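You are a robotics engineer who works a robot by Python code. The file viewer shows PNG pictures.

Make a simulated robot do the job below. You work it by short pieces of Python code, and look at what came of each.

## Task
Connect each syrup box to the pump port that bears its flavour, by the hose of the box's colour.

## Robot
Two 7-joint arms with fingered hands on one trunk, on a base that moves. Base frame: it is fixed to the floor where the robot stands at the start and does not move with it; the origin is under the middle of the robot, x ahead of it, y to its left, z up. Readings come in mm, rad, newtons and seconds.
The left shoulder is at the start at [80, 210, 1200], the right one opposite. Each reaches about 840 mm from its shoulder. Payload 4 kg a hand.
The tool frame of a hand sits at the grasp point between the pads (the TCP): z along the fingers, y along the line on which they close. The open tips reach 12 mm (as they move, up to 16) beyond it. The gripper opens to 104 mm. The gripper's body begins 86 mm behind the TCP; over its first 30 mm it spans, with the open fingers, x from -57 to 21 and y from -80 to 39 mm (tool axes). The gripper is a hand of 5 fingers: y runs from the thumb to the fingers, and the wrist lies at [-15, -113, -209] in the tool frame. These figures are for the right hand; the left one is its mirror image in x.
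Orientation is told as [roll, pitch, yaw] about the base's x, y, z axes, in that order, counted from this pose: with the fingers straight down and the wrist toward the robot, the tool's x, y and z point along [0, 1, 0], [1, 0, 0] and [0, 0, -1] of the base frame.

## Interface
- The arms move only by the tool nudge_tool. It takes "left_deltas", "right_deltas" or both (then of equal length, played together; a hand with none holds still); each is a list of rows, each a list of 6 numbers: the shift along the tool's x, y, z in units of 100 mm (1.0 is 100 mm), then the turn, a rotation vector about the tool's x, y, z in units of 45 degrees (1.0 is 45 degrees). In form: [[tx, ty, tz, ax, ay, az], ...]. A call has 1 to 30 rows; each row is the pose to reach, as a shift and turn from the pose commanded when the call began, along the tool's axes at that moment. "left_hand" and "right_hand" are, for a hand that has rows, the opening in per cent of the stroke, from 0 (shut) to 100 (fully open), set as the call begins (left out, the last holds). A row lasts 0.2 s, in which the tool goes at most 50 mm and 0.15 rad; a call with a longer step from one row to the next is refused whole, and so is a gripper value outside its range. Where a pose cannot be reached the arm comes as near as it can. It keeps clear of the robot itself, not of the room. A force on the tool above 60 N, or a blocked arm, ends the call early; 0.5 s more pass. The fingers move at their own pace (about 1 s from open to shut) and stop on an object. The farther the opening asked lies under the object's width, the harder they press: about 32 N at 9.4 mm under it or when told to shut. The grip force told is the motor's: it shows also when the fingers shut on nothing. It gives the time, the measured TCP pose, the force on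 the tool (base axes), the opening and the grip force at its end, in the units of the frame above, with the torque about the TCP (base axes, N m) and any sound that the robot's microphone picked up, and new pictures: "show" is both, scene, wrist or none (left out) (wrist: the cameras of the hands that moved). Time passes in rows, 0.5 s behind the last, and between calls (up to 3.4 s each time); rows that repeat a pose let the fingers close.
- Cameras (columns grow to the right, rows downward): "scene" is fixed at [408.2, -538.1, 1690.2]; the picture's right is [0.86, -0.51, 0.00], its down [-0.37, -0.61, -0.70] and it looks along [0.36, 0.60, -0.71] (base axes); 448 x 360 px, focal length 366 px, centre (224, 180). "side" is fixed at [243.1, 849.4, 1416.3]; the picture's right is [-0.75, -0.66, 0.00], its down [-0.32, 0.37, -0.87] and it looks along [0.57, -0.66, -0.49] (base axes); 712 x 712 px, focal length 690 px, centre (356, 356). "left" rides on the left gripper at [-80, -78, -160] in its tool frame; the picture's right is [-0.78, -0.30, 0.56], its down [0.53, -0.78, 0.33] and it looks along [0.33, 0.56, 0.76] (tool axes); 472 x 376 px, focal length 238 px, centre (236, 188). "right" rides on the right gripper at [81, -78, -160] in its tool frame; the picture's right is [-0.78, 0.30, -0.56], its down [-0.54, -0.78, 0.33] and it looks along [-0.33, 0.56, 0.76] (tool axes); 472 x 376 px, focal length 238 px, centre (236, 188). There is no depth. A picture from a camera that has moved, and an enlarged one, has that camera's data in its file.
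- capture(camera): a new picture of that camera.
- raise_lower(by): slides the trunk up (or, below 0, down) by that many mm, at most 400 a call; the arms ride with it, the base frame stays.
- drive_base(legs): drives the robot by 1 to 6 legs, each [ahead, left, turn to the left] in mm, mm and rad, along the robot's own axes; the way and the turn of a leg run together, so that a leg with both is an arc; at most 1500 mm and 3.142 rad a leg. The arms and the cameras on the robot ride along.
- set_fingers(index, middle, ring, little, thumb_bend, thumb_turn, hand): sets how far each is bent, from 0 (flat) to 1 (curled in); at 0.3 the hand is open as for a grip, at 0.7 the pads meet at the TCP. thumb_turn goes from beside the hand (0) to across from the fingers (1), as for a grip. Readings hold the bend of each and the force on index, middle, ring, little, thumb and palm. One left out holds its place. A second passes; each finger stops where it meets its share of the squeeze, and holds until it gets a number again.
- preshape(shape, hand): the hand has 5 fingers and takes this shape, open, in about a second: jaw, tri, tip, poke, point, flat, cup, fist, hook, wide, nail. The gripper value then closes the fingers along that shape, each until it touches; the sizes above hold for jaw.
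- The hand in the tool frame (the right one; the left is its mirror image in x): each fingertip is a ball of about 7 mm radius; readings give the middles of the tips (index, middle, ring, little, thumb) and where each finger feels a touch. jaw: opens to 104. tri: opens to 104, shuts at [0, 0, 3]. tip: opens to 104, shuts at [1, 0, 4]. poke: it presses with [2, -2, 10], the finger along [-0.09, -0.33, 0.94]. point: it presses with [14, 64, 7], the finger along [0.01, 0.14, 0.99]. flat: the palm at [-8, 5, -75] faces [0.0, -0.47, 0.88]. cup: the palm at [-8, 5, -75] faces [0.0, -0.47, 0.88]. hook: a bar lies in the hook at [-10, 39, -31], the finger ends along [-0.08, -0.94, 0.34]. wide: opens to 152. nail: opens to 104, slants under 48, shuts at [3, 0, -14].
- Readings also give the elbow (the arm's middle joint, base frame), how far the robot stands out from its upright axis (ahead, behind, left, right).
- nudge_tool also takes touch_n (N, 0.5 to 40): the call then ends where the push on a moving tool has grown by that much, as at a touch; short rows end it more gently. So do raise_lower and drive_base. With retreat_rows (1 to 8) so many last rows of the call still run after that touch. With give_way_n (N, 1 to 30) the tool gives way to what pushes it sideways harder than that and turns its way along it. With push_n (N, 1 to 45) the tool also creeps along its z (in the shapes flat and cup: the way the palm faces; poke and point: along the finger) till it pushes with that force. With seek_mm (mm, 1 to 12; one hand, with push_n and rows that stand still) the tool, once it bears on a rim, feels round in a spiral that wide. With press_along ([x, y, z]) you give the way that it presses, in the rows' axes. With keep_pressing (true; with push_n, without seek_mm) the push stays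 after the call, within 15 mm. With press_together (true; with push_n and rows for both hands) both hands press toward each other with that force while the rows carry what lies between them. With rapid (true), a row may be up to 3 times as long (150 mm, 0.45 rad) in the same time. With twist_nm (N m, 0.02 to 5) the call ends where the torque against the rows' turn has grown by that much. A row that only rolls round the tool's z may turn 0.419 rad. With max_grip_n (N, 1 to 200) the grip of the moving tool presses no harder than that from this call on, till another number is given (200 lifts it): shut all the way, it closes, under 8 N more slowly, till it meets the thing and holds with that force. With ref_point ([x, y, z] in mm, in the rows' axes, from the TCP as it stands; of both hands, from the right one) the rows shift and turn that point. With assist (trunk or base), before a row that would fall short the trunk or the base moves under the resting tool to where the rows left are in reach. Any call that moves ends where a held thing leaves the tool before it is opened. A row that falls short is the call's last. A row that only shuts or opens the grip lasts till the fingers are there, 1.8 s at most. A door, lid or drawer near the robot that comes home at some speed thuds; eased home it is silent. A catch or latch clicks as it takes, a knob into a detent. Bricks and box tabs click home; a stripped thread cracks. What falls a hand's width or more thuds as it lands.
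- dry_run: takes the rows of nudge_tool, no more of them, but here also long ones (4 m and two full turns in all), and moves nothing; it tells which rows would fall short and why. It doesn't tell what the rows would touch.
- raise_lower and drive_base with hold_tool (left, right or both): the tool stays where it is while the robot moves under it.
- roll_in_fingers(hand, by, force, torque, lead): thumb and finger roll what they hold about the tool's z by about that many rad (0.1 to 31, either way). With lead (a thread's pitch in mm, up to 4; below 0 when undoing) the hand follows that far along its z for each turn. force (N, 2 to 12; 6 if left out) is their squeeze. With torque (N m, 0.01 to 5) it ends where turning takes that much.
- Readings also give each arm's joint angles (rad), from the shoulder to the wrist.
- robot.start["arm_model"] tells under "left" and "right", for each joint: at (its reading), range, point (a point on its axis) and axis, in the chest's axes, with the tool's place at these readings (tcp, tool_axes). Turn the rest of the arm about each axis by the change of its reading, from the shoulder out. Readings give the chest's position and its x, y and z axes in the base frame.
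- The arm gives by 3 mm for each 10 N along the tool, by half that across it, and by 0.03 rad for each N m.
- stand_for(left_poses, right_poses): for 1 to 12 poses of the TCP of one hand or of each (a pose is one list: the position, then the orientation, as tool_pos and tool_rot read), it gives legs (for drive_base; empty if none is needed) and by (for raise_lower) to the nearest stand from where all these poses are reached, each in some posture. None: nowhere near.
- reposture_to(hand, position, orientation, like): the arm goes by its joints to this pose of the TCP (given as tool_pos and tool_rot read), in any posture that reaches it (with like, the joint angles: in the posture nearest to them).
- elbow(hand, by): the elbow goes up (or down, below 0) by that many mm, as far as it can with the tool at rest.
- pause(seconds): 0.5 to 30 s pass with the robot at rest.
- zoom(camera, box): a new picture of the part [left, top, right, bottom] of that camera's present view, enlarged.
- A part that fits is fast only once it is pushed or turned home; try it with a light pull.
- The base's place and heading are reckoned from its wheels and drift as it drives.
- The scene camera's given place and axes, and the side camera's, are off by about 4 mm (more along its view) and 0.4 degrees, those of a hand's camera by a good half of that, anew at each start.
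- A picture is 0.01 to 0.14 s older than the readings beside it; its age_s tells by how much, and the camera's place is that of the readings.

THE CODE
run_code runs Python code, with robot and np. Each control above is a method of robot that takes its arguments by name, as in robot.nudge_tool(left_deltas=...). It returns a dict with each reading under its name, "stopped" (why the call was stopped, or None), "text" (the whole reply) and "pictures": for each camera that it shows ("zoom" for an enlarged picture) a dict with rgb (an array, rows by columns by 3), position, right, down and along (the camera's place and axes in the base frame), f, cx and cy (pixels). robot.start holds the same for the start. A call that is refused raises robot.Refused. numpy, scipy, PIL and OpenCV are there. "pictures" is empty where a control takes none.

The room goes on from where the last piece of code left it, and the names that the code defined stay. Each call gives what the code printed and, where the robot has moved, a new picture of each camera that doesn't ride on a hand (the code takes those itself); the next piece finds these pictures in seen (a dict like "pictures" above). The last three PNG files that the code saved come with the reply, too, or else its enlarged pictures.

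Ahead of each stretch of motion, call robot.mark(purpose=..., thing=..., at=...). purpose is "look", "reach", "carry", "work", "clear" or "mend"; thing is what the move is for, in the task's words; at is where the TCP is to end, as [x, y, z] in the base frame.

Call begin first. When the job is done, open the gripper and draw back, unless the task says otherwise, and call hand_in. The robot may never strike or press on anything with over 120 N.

Request:
begin()

```text
The code runs in /workdir/runs/start0.
time: 0.0
left_tool_pos: [507.8, 310.3, 1123.4]
left_tool_rot: [0.001, 0.002, 0.001]
left_wrist_force: [-0.7, -0.6, 0.4]
left_ft_torque: [-0.01, 0.02, 0.05]
left_finger_gap: 103.8
left_gripper_force: 0.1
left_shape: jaw
left_bend: [0.3, 0.3, 0.3, 0.3, 0.3, 0.97]
left_finger forces: [0.1, 0.1, 0.1, 0.0, 0.1, 0.0]
left_fingertips: [[-6.0, 58.9, 2.9], [11.3, 59.1, 3.9], [27.8, 59.8, -0.6], [42.8, 56.7, -19.4], [-0.1, -59.3, 1.6]]
left_joint angles: [0.733, 1.171, -0.471, 1.735, 0.747, -2.014, 0.229]
left_elbow: [274.0, 398.1, 1066.0]
right_tool_pos: [505.3, -142.9, 1028.6]
right_tool_rot: [0.001, 0.002, 0.002]
right_wrist_force: [-0.9, 0.4, -0.1]
right_ft_torque: [-0.01, 0.0, -0.02]
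right_finger_gap: 103.6
right_gripper_force: 0.0
right_shape: jaw
right_bend: [0.3, 0.3, 0.3, 0.3, 0.3, 0.97]
right_finger forces: [0.0, 0.1, 0.0, 0.0, 0.0, 0.1]
right_fingertips: [[6.1, 58.0, 3.5], [-11.2, 59.0, 4.0], [-27.2, 58.7, 0.6], [-42.5, 57.8, -19.1], [0.5, -59.2, 1.6]]
right_joint angles: [-0.25, 0.745, 0.103, 1.902, -0.176, -1.995, 0.024]
right_elbow: [264.3, -159.5, 965.9]
trunk travel left (down, up): [-575.0, 265.0]
robot x, y, heading: [-0.9, 0.7, -0.002]
stands out: [584.0, 270.0, 468.0, 288.0]
chest position: [3.7, 0.9, 1200.2]
chest axes: [[1.0, 0.0, -0.0027], [0.0, 1.0, -0.0008], [0.0027, 0.0008, 1.0]]
at 0 s; pictures: scene, side
```

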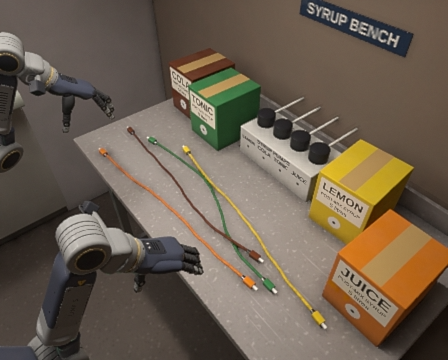

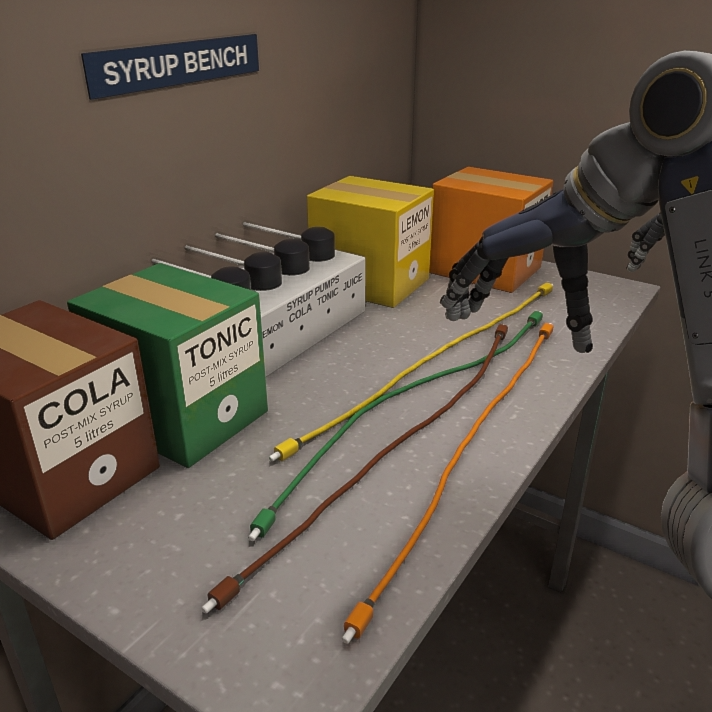

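```python
import numpy as np, json
from PIL import Image
print(robot.start.keys())
for k,v in robot.start['pictures'].items():
    print(k,{a:(b if a!='rgb' else b.shape) for a,b in v.items()})
print(robot.start['arm_model'])
z1=robot.zoom(camera='side',box=[180,400,400,660])
z2=robot.zoom(camera='side',box=[230,200,450,420])
z3=robot.zoom(camera='scene',box=[220,90,350,210])
for i,z in enumerate([z1,z2,z3]):
    p=z['pictures']['zoom']; print({a:(b if a!='rgb' else b.shape) for a,b in p.items()})
    Image.fromarray(p['rgb']).save(f'z{i}.png')
```

```text
dict_keys(['stopped', 'text', 'time', 'left_tool_pos', 'left_tool_rot', 'left_wrist_force', 'left_ft_torque', 'left_finger_gap', 'left_gripper_force', 'left_shape', 'left_bend', 'left_finger forces', 'left_fingertips', 'left_joint angles', 'left_elbow', 'right_tool_pos', 'right_tool_rot', 'right_wrist_force', 'right_ft_torque', 'right_finger_gap', 'right_gripper_force', 'right_shape', 'right_bend', 'right_finger forces', 'right_fingertips', 'right_joint angles', 'right_elbow', 'trunk travel left (down, up)', 'robot x, y, heading', 'stands out', 'chest position', 'chest axes', 'pictures', 'arm_model'])
scene {'position': array([ 408.2, -538.1, 1690.2]), 'right': array([ 0.8573, -0.5148,  0.    ]), 'down': array([-0.3657, -0.6089, -0.7039]), 'along': array([ 0.3624,  0.6034, -0.7103]), 'f': 366.0, 'cx': 224.0, 'cy': 180.0, 'age_s': 0.026, 'rgb': (360, 448, 3)}
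right {'position': array([ 428.4,  -60.9, 1188.2]), 'right': array([ 0.2968, -0.7755,  0.5572]), 'down': array([-0.7773, -0.5351, -0.3307]), 'along': array([ 0.5546, -0.335 , -0.7616]), 'f': 238.3, 'cx': 236.0, 'cy': 188.0, 'age_s': 0.03, 'rgb': (376, 472, 3)}
left {'position': array([ 432.3,  230.4, 1283. ]), 'right': array([-0.2954, -0.7769, -0.556 ]), 'down': array([-0.7781,  0.5333, -0.3319]), 'along': array([ 0.5544,  0.3345, -0.7621]), 'f': 238.3, 'cx': 236.0, 'cy': 188.0, 'age_s': 0.018, 'rgb': (376, 472, 3)}
side {'position': array([ 243.1,  849.4, 1416.3]), 'right': array([-0.7544, -0.6564,  0.    ]), 'down': array([-0.3237,  0.372 , -0.8699]), 'along': array([ 0.571 , -0.6563, -0.4932]), 'f': 689.7, 'cx': 356.0, 'cy': 356.0, 'age_s': 0.043, 'rgb': (712, 712, 3)}
{'left': {'at': [0.73356, 1.17059, -0.47124, 1.73468, 0.7477, -2.01481, 0.22777], 'range': [[-1.8675, 1.8675], [-1.15192, 2.16421], [-2.56563, 2.56563], [0.03491, 2.56563], [-2.86234, 2.86234], [-2.00713, 2.00713], [-3.00197, 3.00197]], 'point': [[76.5, 208.9, 70.5], [76.7, 209.0, 0.5], [138.4, 264.5, -34.4], [271.1, 396.2, -132.1], [298.0, 364.7, -43.3], [387.8, 323.0, 135.1], [430.2, 323.0, 79.4]], 'axis': [[-0.0027, -0.0008, 1.0], [0.6696, -0.7427, 0.0012], [-0.6851, -0.617, 0.3873], [0.4664, -0.7799, -0.4174], [-0.4403, 0.2046, -0.8742], [-0.1797, -0.9741, -0.1375], [-0.6053, -0.0007, 0.796]], 'slides': [False, False, False, False, False, False, False], 'tcp': [502.2, 308.2, -73.7], 'tool_axes': [[-0.0001, 1.0, 0.0008], [1.0, 0.0001, 0.0043], [0.0043, 0.0008, -1.0]]}, 'right': {'at': [-0.25028, 0.74578, 0.1035, 1.90276, -0.17628, -1.99421, 0.02391], 'range': [[-1.8675, 1.8675], [-1.15192, 2.16421], [-2.56563, 2.56563], [0.03491, 2.56563], [-2.86234, 2.86234], [-2.00713, 2.00713], [-3.00197, 3.00197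]], 'point': [[76.5, -211.1, 70.1], [76.7, -211.0, 0.1], [136.1, -195.8, -65.8], [259.9, -162.0, -233.2], [288.4, -163.7, -139.4], [385.7, -159.4, 39.9], [428.1, -159.4, -15.8]], 'axis': [[0.0027, 0.0008, -1.0], [0.2476, -0.9689, -0.0001], [0.6594, 0.1686, -0.7326], [0.1729, -0.9824, -0.0705], [0.4768, 0.0209, 0.8787], [0.0191, -0.9997, 0.0134], [0.6053, 0.0009, -0.796]], 'slides': [False, False, False, False, False, False, False], 'tcp': [500.1, -144.2, -168.8], 'tool_axes': [[-0.0001, 1.0, 0.0011], [1.0, 0.0001, 0.0044], [0.0044, 0.0011, -1.0]]}}
{'position': array([ 243.1,  849.4, 1416.3]), 'right': array([-0.7544, -0.6564,  0.    ]), 'down': array([-0.3237,  0.372 , -0.8699]), 'along': array([ 0.571 , -0.6563, -0.4932]), 'f': 1888.7, 'cx': 536.7, 'cy': -120.5, 'age_s': 0.043, 'rgb': (712, 712, 3)}
{'position': array([ 243.1,  849.4, 1416.3]), 'right': array([-0.7544, -0.6564,  0.    ]), 'down': array([-0.3237,  0.372 , -0.8699]), 'along': array([ 0.571 , -0.6563, -0.4932]), 'f': 2232.1, 'cx': 407.8, 'cy': 504.9, 'age_s': 0.043, 'rgb': (712, 712, 3)}
{'position': array([ 408.2, -538.1, 1690.2]), 'right': array([ 0.8573, -0.5148,  0.    ]), 'down': array([-0.3657, -0.6089, -0.7039]), 'along': array([ 0.3624,  0.6034, -0.7103]), 'f': 1098.0, 'cx': 41.0, 'cy': 270.0, 'age_s': 0.026, 'rgb': (360, 448, 3)}
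at 0 s; pictures: z0.png, z1.png, z2.png
```

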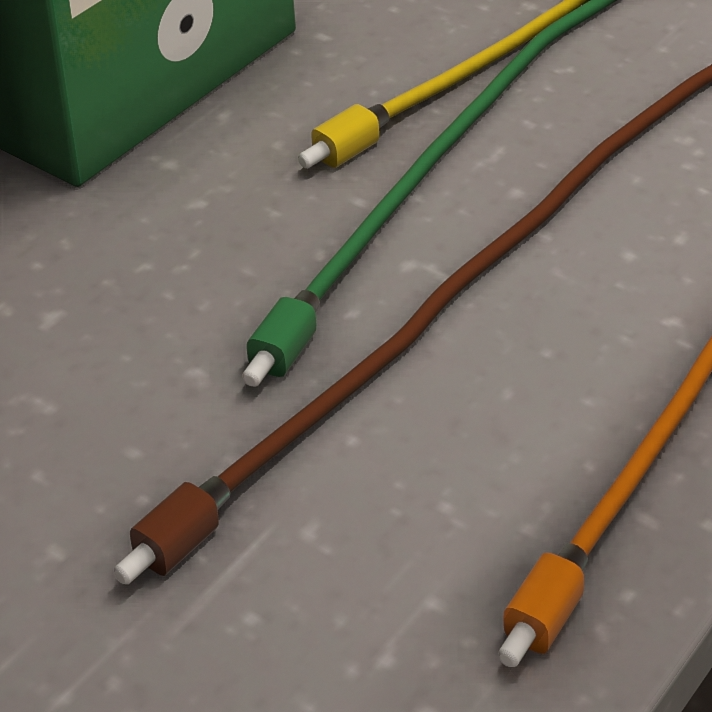

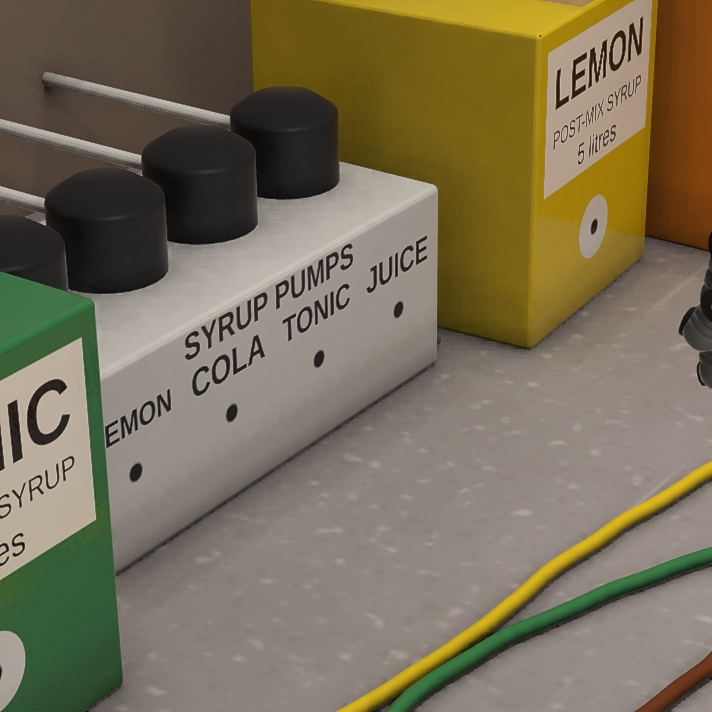

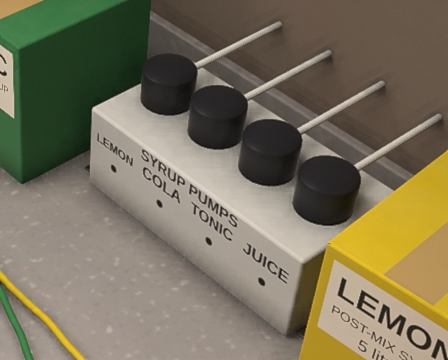

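```python
def save(p,name,scale=1):
    im=Image.fromarray(p['rgb'])
    if scale!=1: im=im.resize((int(im.width*scale),int(im.height*scale)),Image.LANCZOS)
    im.save(name)
def cap(c):
    r=robot.capture(camera=c); return r['pictures'][c]
def zoom(c,box):
    return robot.zoom(camera=c,box=list(box))['pictures']['zoom']
L0=cap('left');R0=cap('right')
save(L0,'l.png',2);save(R0,'r.png',2)
save(cap('scene'),'s.png',2.5)
```

```text
at 0 s; pictures: l.png, r.png, s.png
```

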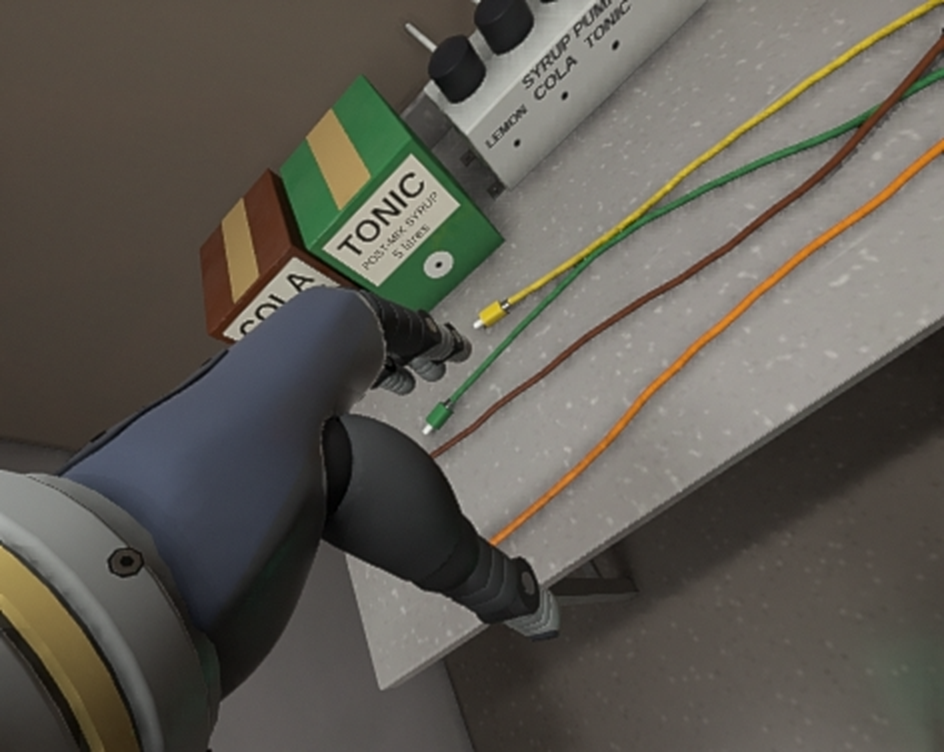

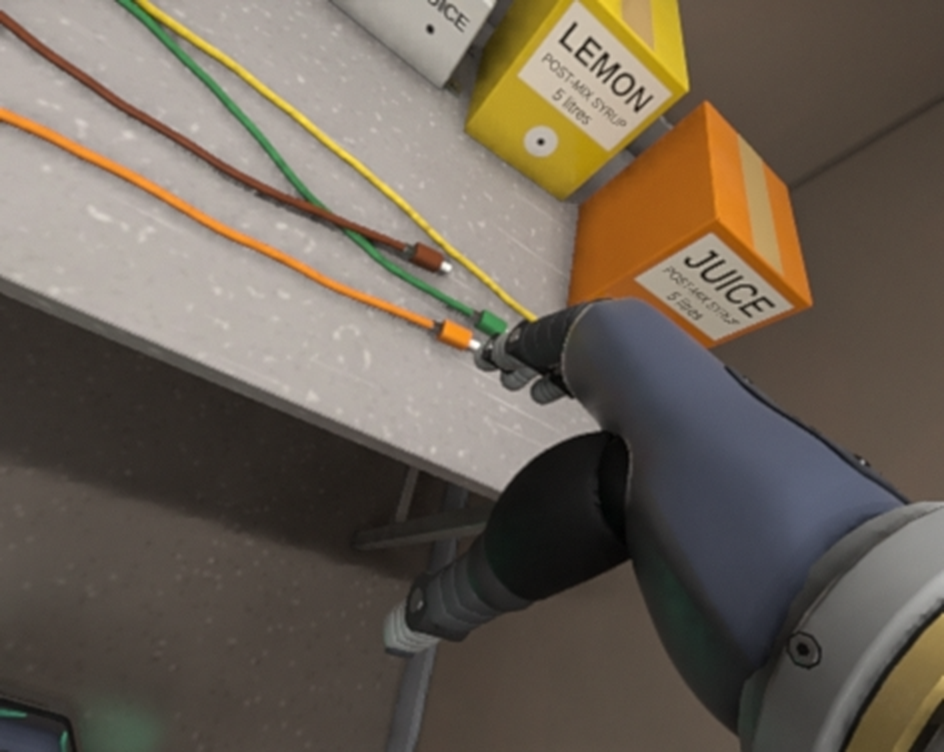

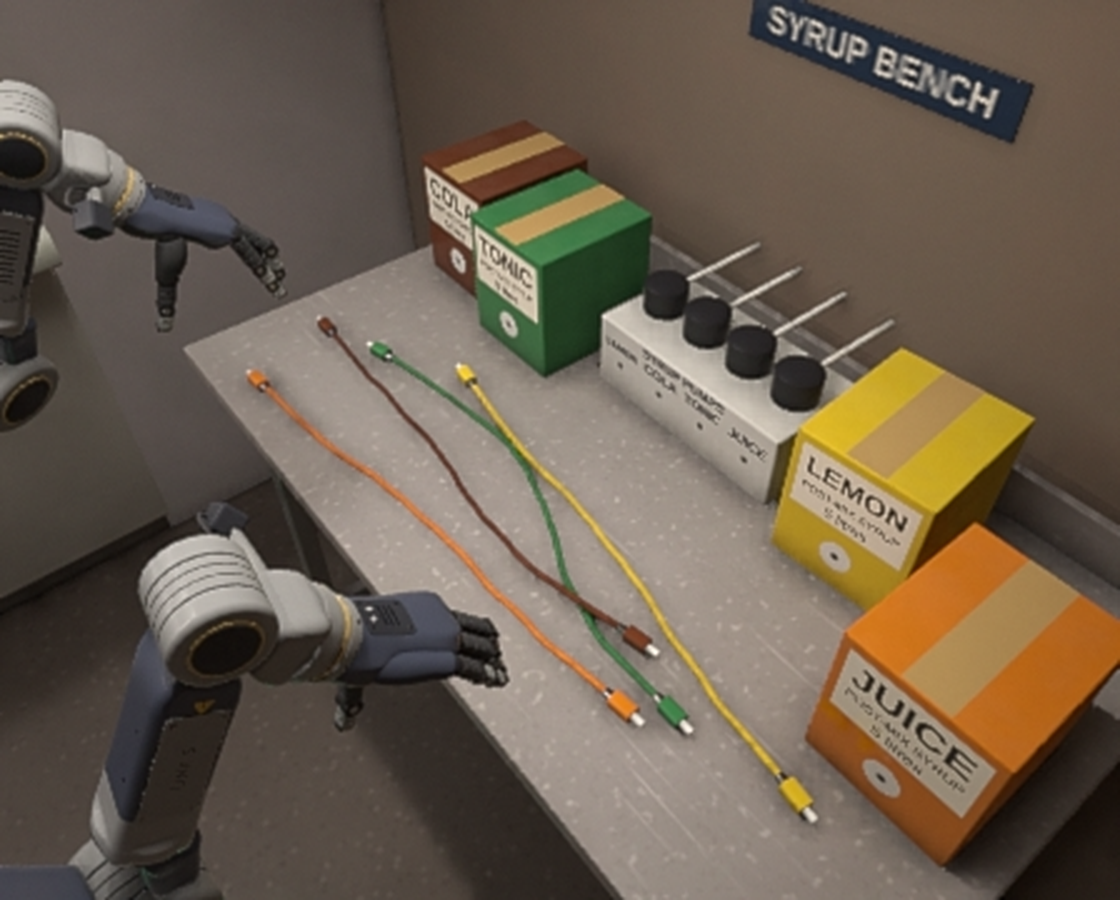

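```python
def ray(p,u,v):
    d=np.array(p['along'])+np.array(p['right'])*(u-p['cx'])/p['f']+np.array(p['down'])*(v-p['cy'])/p['f']
    return np.array(p['position'],float),d/np.linalg.norm(d)
def proj(p,X):
    d=np.asarray(X,float)-np.array(p['position'])
    z=d@np.array(p['along'])
    return np.array([p['cx']+p['f']*(d@np.array(p['right']))/z,p['cy']+p['f']*(d@np.array(p['down']))/z]).T
def tri(rs):
    A=np.zeros((3,3));b=np.zeros(3)
    for o,d in rs:
        M=np.eye(3)-np.outer(d,d);A+=M;b+=M@o
    X=np.linalg.solve(A,b)
    return X,[float(np.linalg.norm((np.eye(3)-np.outer(d,d))@(X-o))) for o,d in rs]
def onz(r,z):
    o,d=r; return o+d*(z-o[2])/d[2]
np.set_printoptions(precision=1,suppress=True,linewidth=160)
S0=cap('scene');D0=cap('side')
cams={'S':S0,'D':D0,'L':L0,'R':R0}
feat={
'cola_box':{'S':(458/2.5,259/2.5),'D':(103,469)},
'tonic_box':{'S':(509/2.5,324/2.5),'D':(227.5,408.5),'L':(438/2,264/2)},
'lemon_box':{'S':(834/2.5,555/2.5),'D':(413.5,270),'R':(540/2,141/2)},
'juice_box':{'S':(881/2.5,777/2.5),'D':(532,259)},
'p_lemon':{'S':(620/2.5,365/2.5),'D':(272,345.7),'L':(517/2,143/2)},
'p_cola':{'S':(658/2.5,394/2.5),'D':(301.7,327.5),'L':(564/2,96/2)},
'p_tonic':{'S':(699/2.5,426/2.5),'D':(328.7,310.8),'L':(615/2,46/2)},
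'p_juice':{'S':(744/2.5,460/2.5),'D':(353,295.6),'R':(430/2,29/2)},
'yA':{'S':(466/2.5,375/2.5),'D':(287,449),'L':(492/2,314/2)},
'gA':{'S':(380/2.5,350/2.5),'D':(263,522),'L':(440/2,415/2)},
'bA':{'S':(327/2.5,325/2.5),'D':(224,592)},
'oA':{'S':(258/2.5,380/2.5),'D':(359,618)},
'yB':{'S':(796/2.5,795/2.5),'D':(545,289)},
'gB':{'S':(673/2.5,712/2.5),'D':(536,317),'R':(490/2,323/2)},
'bB':{'S':(637/2.5,638/2.5),'D':(501,330),'R':(427/2,257/2)},
'oB':{'S':(623/2.5,704/2.5),'D':(546,330),'R':(455/2,335/2)},
}
rough={}
for k,v in feat.items():
    X,e=tri([ray(cams[c],*uv) for c,uv in v.items()]);rough[k]=X
    print(k,X,np.round(e,1))
```

```text
cola_box [887.1 562.6 902.4] [1. 1.]
tonic_box [877.5 384.3 901.8] [1.5 1.9 2.9]
lemon_box [ 978.3 -162.5  901.3] [4.6 2.  3.8]
juice_box [ 838.8 -371.5  901.7] [5.2 5.2]
p_lemon [959.8 227.9 902.6] [1.7 2.4 2.8]
p_cola [969.3 154.4 902.6] [2.  3.2 3.5]
p_tonic [979.   80.2 901.9] [2.2 3.7 4.3]
p_juice [988.7   2.1 900.1] [3.2 1.2 3.2]
yA [793.5 359.3 862.6] [1.5 3.  3.3]
gA [715.  470.9 861.7] [1.  1.8 2.8]
bA [669.4 565.8 860.4] [1. 1.]
oA [544.  499.3 859.5] [0.2 0.2]
yB [ 783.  -334.5  862.7] [2.9 2.9]
gB [ 734.2 -205.8  862.1] [4.  3.2 3.8]
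bB [ 752.5 -118.6  863.6] [3.  1.3 3.1]
oB [ 696.6 -174.7  861.9] [4.  1.7 2.7]
at 0 s; pictures: none, as the robot has not moved
```

```python
def zat(c,X,half,cam=None):
    p=cam or cams[{'scene':'S','side':'D','left':'L','right':'R'}[c]]
    u,v=proj(p,X); H,W=p['rgb'].shape[:2]
    hw=half*W/max(H,W);hh=half*H/max(H,W)
    l=min(max(u-hw,0),W-2*hw);t=min(max(v-hh,0),H-2*hh)
    return zoom(c,[int(round(l)),int(round(t)),int(round(l+2*hw)),int(round(t+2*hh))])
Z={}
for k in ['oA','bA','gA']:
    Z[k]=zat('side',rough[k],45); save(Z[k],k+'.png')
    print({a:b for a,b in Z[k].items() if a in('f','cx','cy')})
```

```text
{'f': 5456.3, 'cx': 332.3, 'cy': -1716.7}
{'f': 5456.3, 'cx': 1408.2, 'cy': -1503.1}
{'f': 5456.3, 'cx': 1099.6, 'cy': -949.3}
at 0 s; pictures: oA.png, bA.png, gA.png
```

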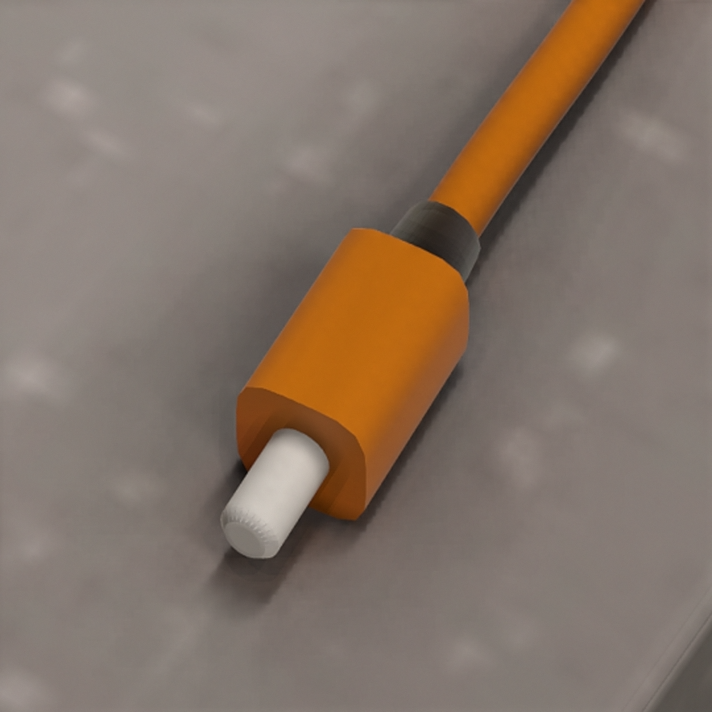

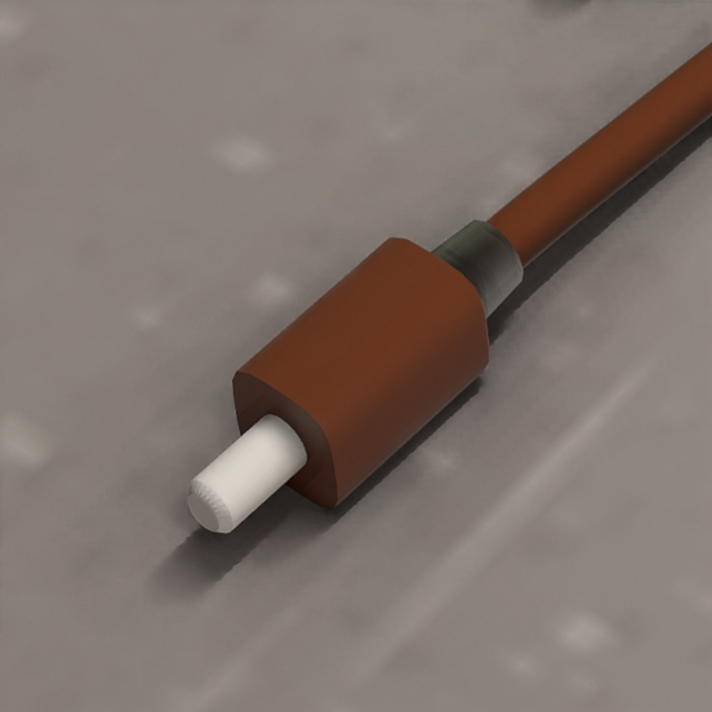

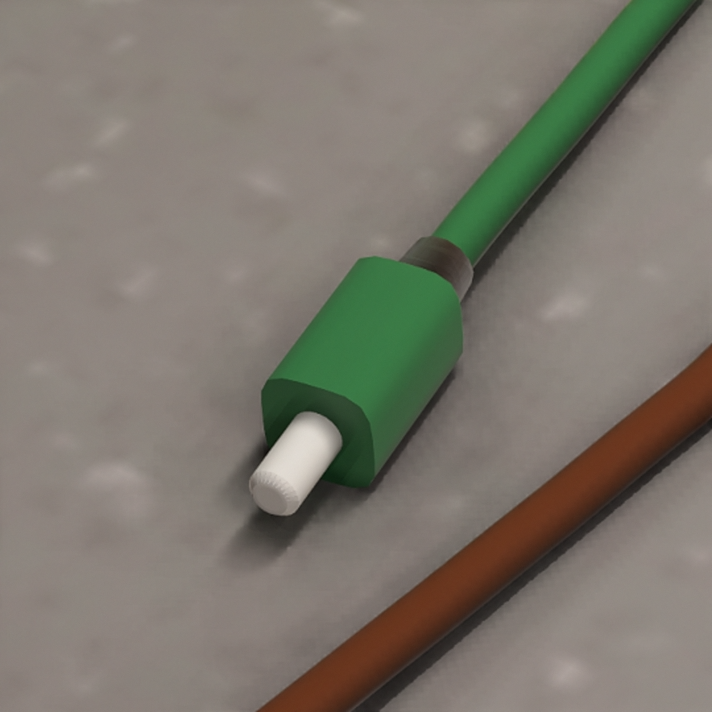

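```python
for k in ['cola_box','p_cola','yA']:
    Z[k]=zat('side',rough[k],45); save(Z[k],k+'.png')
    print({a:b for a,b in Z[k].items() if a in('f','cx','cy')})
```

```text
{'f': 5456.3, 'cx': 2365.4, 'cy': -530.0}
{'f': 5456.3, 'cx': 799.0, 'cy': 585.4}
{'f': 5456.3, 'cx': 917.7, 'cy': -371.8}
at 0 s; pictures: cola_box.png, p_cola.png, yA.png
```

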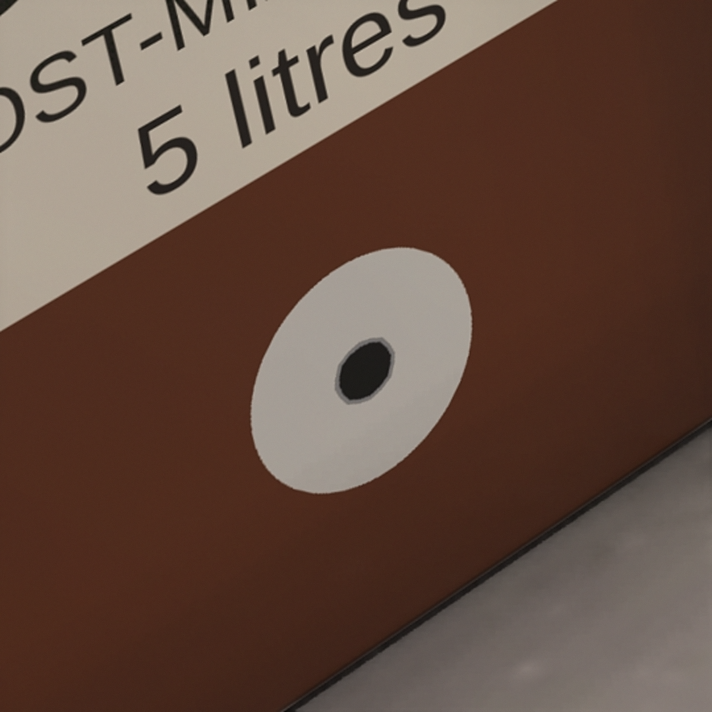

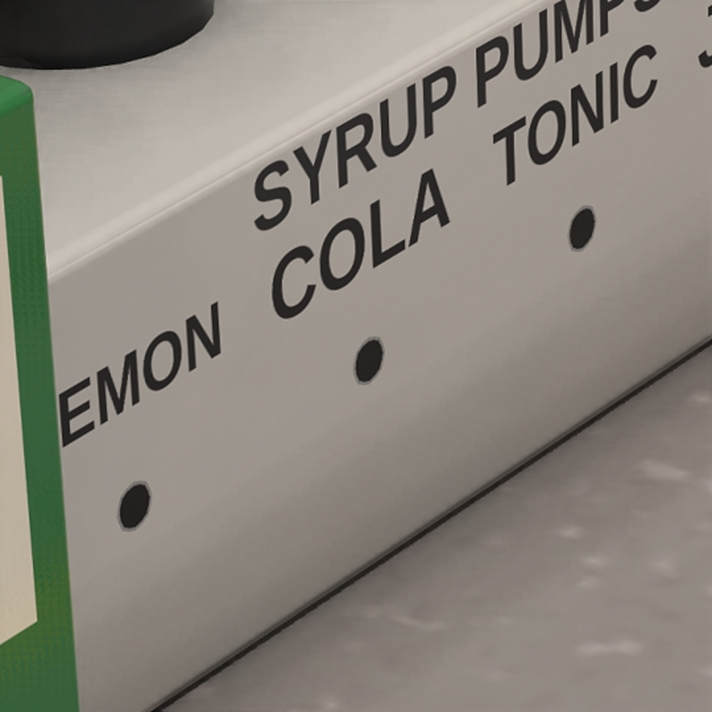

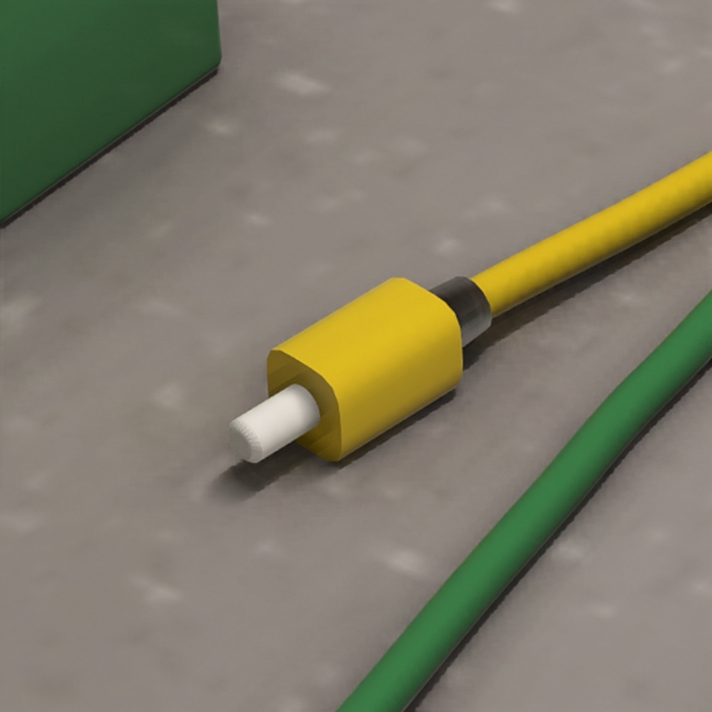

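```python
a=zoom('side',[470,270,570,370]);save(a,'a.png')
b=zoom('side',[330,360,430,460]);save(b,'b.png')
c=zoom('right',[130,70,270,190]);save(c,'c.png',1.6)
```

```text
at 0 s; pictures: a.png, b.png, c.png
```

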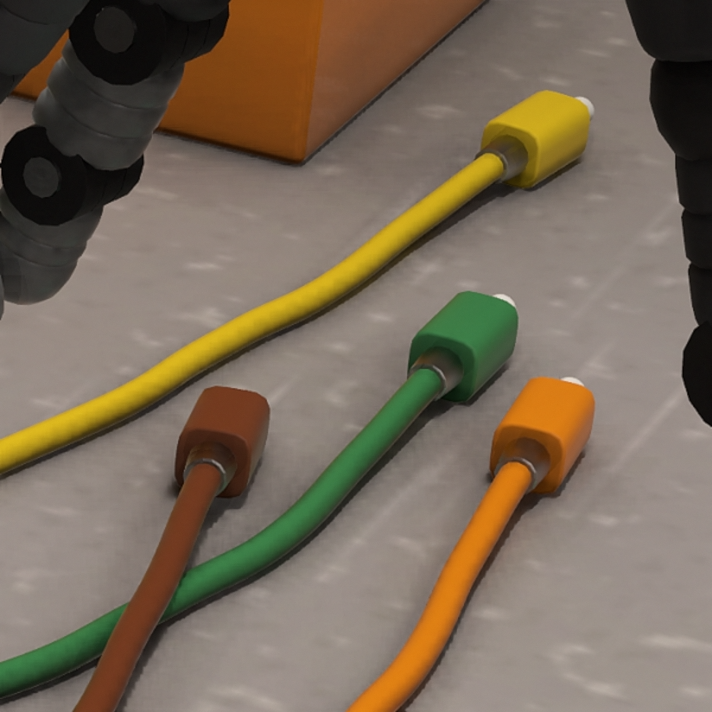

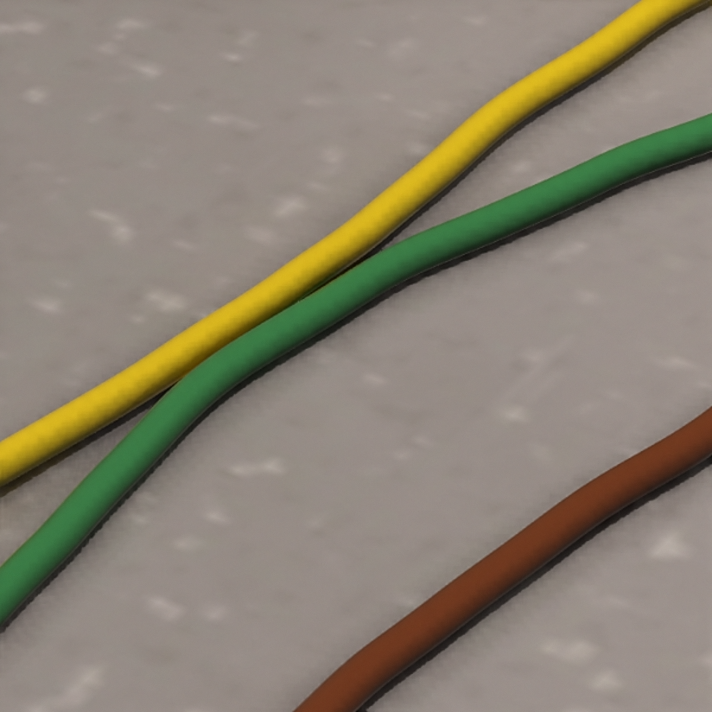

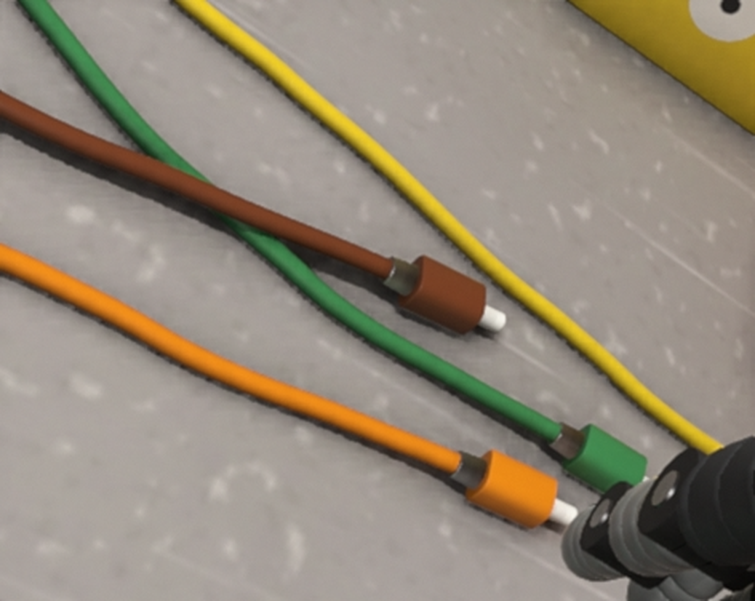

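```python
import cv2
from scipy import ndimage as ndi
CN={'S':'scene','D':'side','L':'left','R':'right'}
def zuv(c,u,v,half):
    W,H={'scene':(448,360),'side':(712,712),'left':(472,376),'right':(472,376)}[c]
    hw=half*W/max(H,W);hh=half*H/max(H,W)
    l=min(max(u-hw,0),W-2*hw);t=min(max(v-hh,0),H-2*hh)
    return zoom(c,[int(round(l)),int(round(t)),int(round(l+2*hw)),int(round(t+2*hh))])
def z2full(z,p,u,v):
    return np.array([p['cx']+(u-z['cx'])*p['f']/z['f'],p['cy']+(v-z['cy'])*p['f']/z['f']])
def full2z(z,p,u,v):
    return np.array([z['cx']+(u-p['cx'])*z['f']/p['f'],z['cy']+(v-p['cy'])*z['f']/p['f']])
def darkblob(z,uv,rad):
    g=z['rgb'].astype(float).mean(2)
    g=ndi.gaussian_filter(g,1.0)
    yy,xx=np.mgrid[:g.shape[0],:g.shape[1]]
    m=(xx-uv[0])**2+(yy-uv[1])**2<rad**2
    i=np.argmin(np.where(m,g,999));y0,x0=divmod(i,g.shape[1])
    lo=g[y0,x0];hi=np.percentile(g[m],75)
    lab,_=ndi.label(g<(lo+hi)/2)
    b=lab==lab[y0,x0]
    return np.array([xx[b].mean()+.5,yy[b].mean()+.5]),b.sum()
obs={}
tiles=[]
for k in ['cola_box','tonic_box','lemon_box','juice_box','p_lemon','p_cola','p_tonic','p_juice']:
    obs[k]={}
    for c,uv in feat[k].items():
        p=cams[c];z=zuv(CN[c],*uv,{'S':37,'D':59,'L':39,'R':39}[c])
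        q=full2z(z,p,*uv)
        cen,n=darkblob(z,q,18 if c!='D' else 30)
        obs[k][c]=z2full(z,p,*cen)
        print(k,c,np.round(obs[k][c],2),n)
        im=z['rgb'].copy();cv2.circle(im,(int(cen[0]),int(cen[1])),2,(255,0,0),-1)
        im=np.pad(im,((80,80),(80,80),(0,0)))
        tiles.append(im[int(cen[1]):int(cen[1])+160,int(cen[0]):int(cen[0])+160])
def mosaic(tiles,n,name):
    tiles=list(tiles)
    while len(tiles)%n: tiles.append(tiles[0]*0)
    Image.fromarray(np.vstack([np.hstack(tiles[i:i+n]) for i in range(0,len(tiles),n)])).save(name)
mosaic(tiles,6,'m.png')
```

```text
cola_box S [183.2 104.2] 67
cola_box D [103.1 469.9] 1346
tonic_box S [203.4 129.7] 85
tonic_box D [228.1 408.7] 868
tonic_box L [219.4 132.4] 311
lemon_box S [333.8 222.8] 206
lemon_box D [413.6 270. ] 249
lemon_box R [270.4  71. ] 403
juice_box S [352.4 311.3] 268
juice_box D [530.6 257.5] 184
p_lemon S [248.2 146.2] 107
p_lemon D [272. 346.] 599
p_lemon L [258.6  71.6] 344
p_cola S [263.5 157.9] 125
p_cola D [301.6 327.6] 520
p_cola L [282.4  47.9] 395
p_tonic S [279.9 170.4] 139
p_tonic D [328.6 310.9] 452
p_tonic L [307.8  22.7] 438
p_juice S [297.6 183.9] 150
p_juice D [353.1 295.7] 396
p_juice R [215.1  14.7] 558
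at 0 s; pictures: m.png
```

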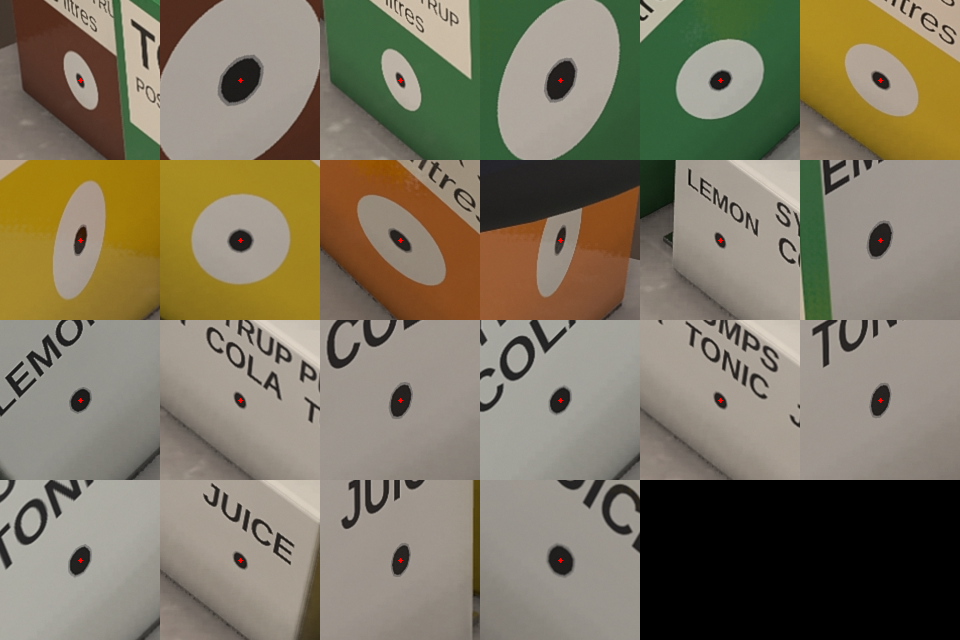

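```python
ZS1=zoom('scene',[155,40,280,140]);save(ZS1,'a.png',2)
ZS2=zoom('scene',[274,130,448,270]);save(ZS2,'b.png',2)
ZS3=zoom('scene',[268,205,448,350]);save(ZS3,'c.png',2)
```

```text
at 0 s; pictures: a.png, b.png, c.png
```

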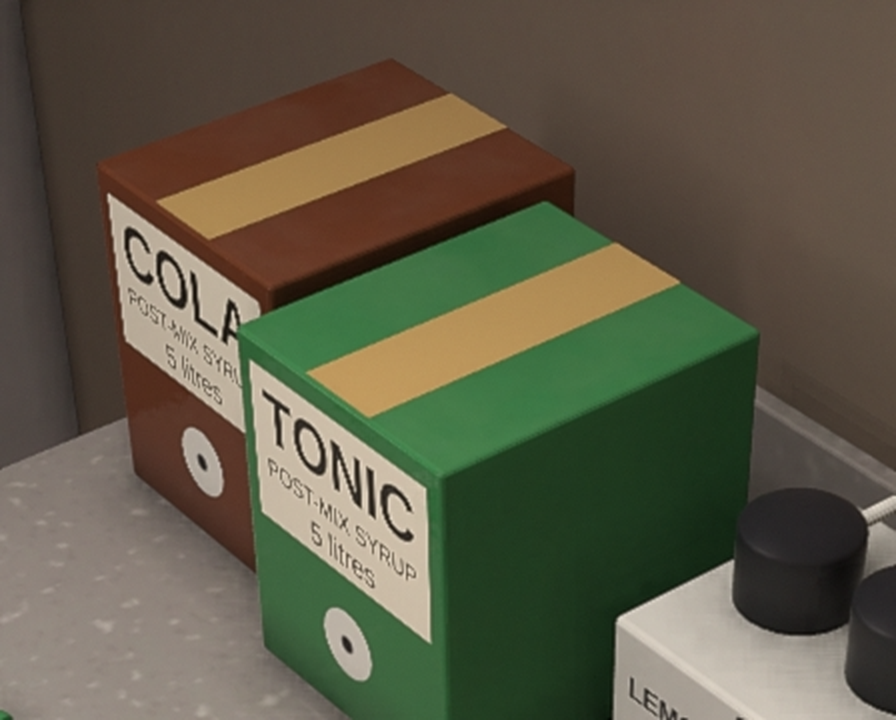

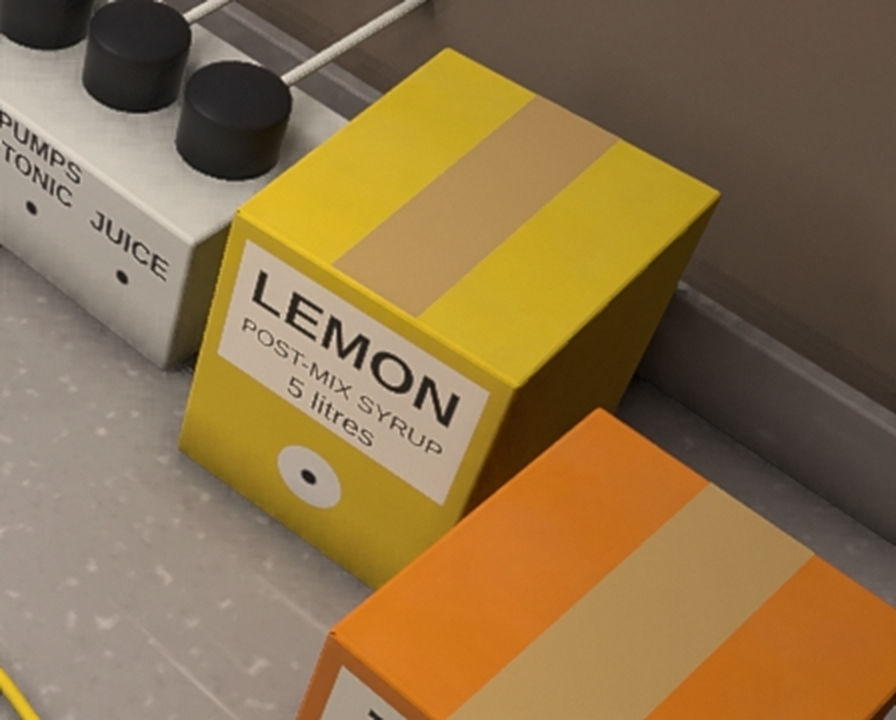

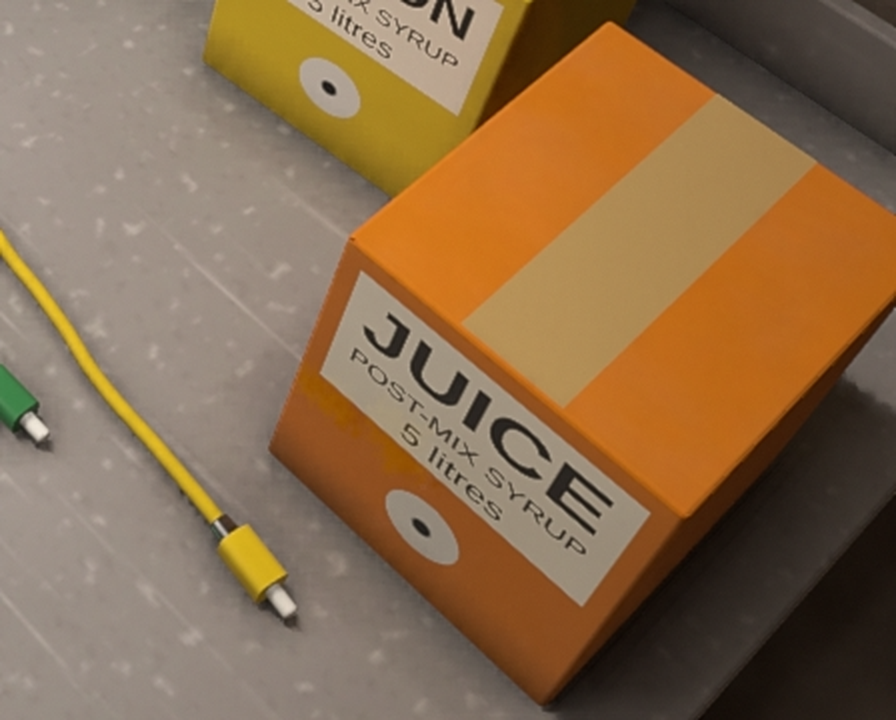

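```python
ZD1=zoom('side',[0,250,290,540]);save(ZD1,'a.png',1.4)
ZD2=zoom('side',[300,110,580,390]);save(ZD2,'b.png',1.4)
ZD3=zoom('side',[400,400,712,712]);save(ZD3,'c.png',1)
```

```text
at 0 s; pictures: a.png, b.png, c.png
```

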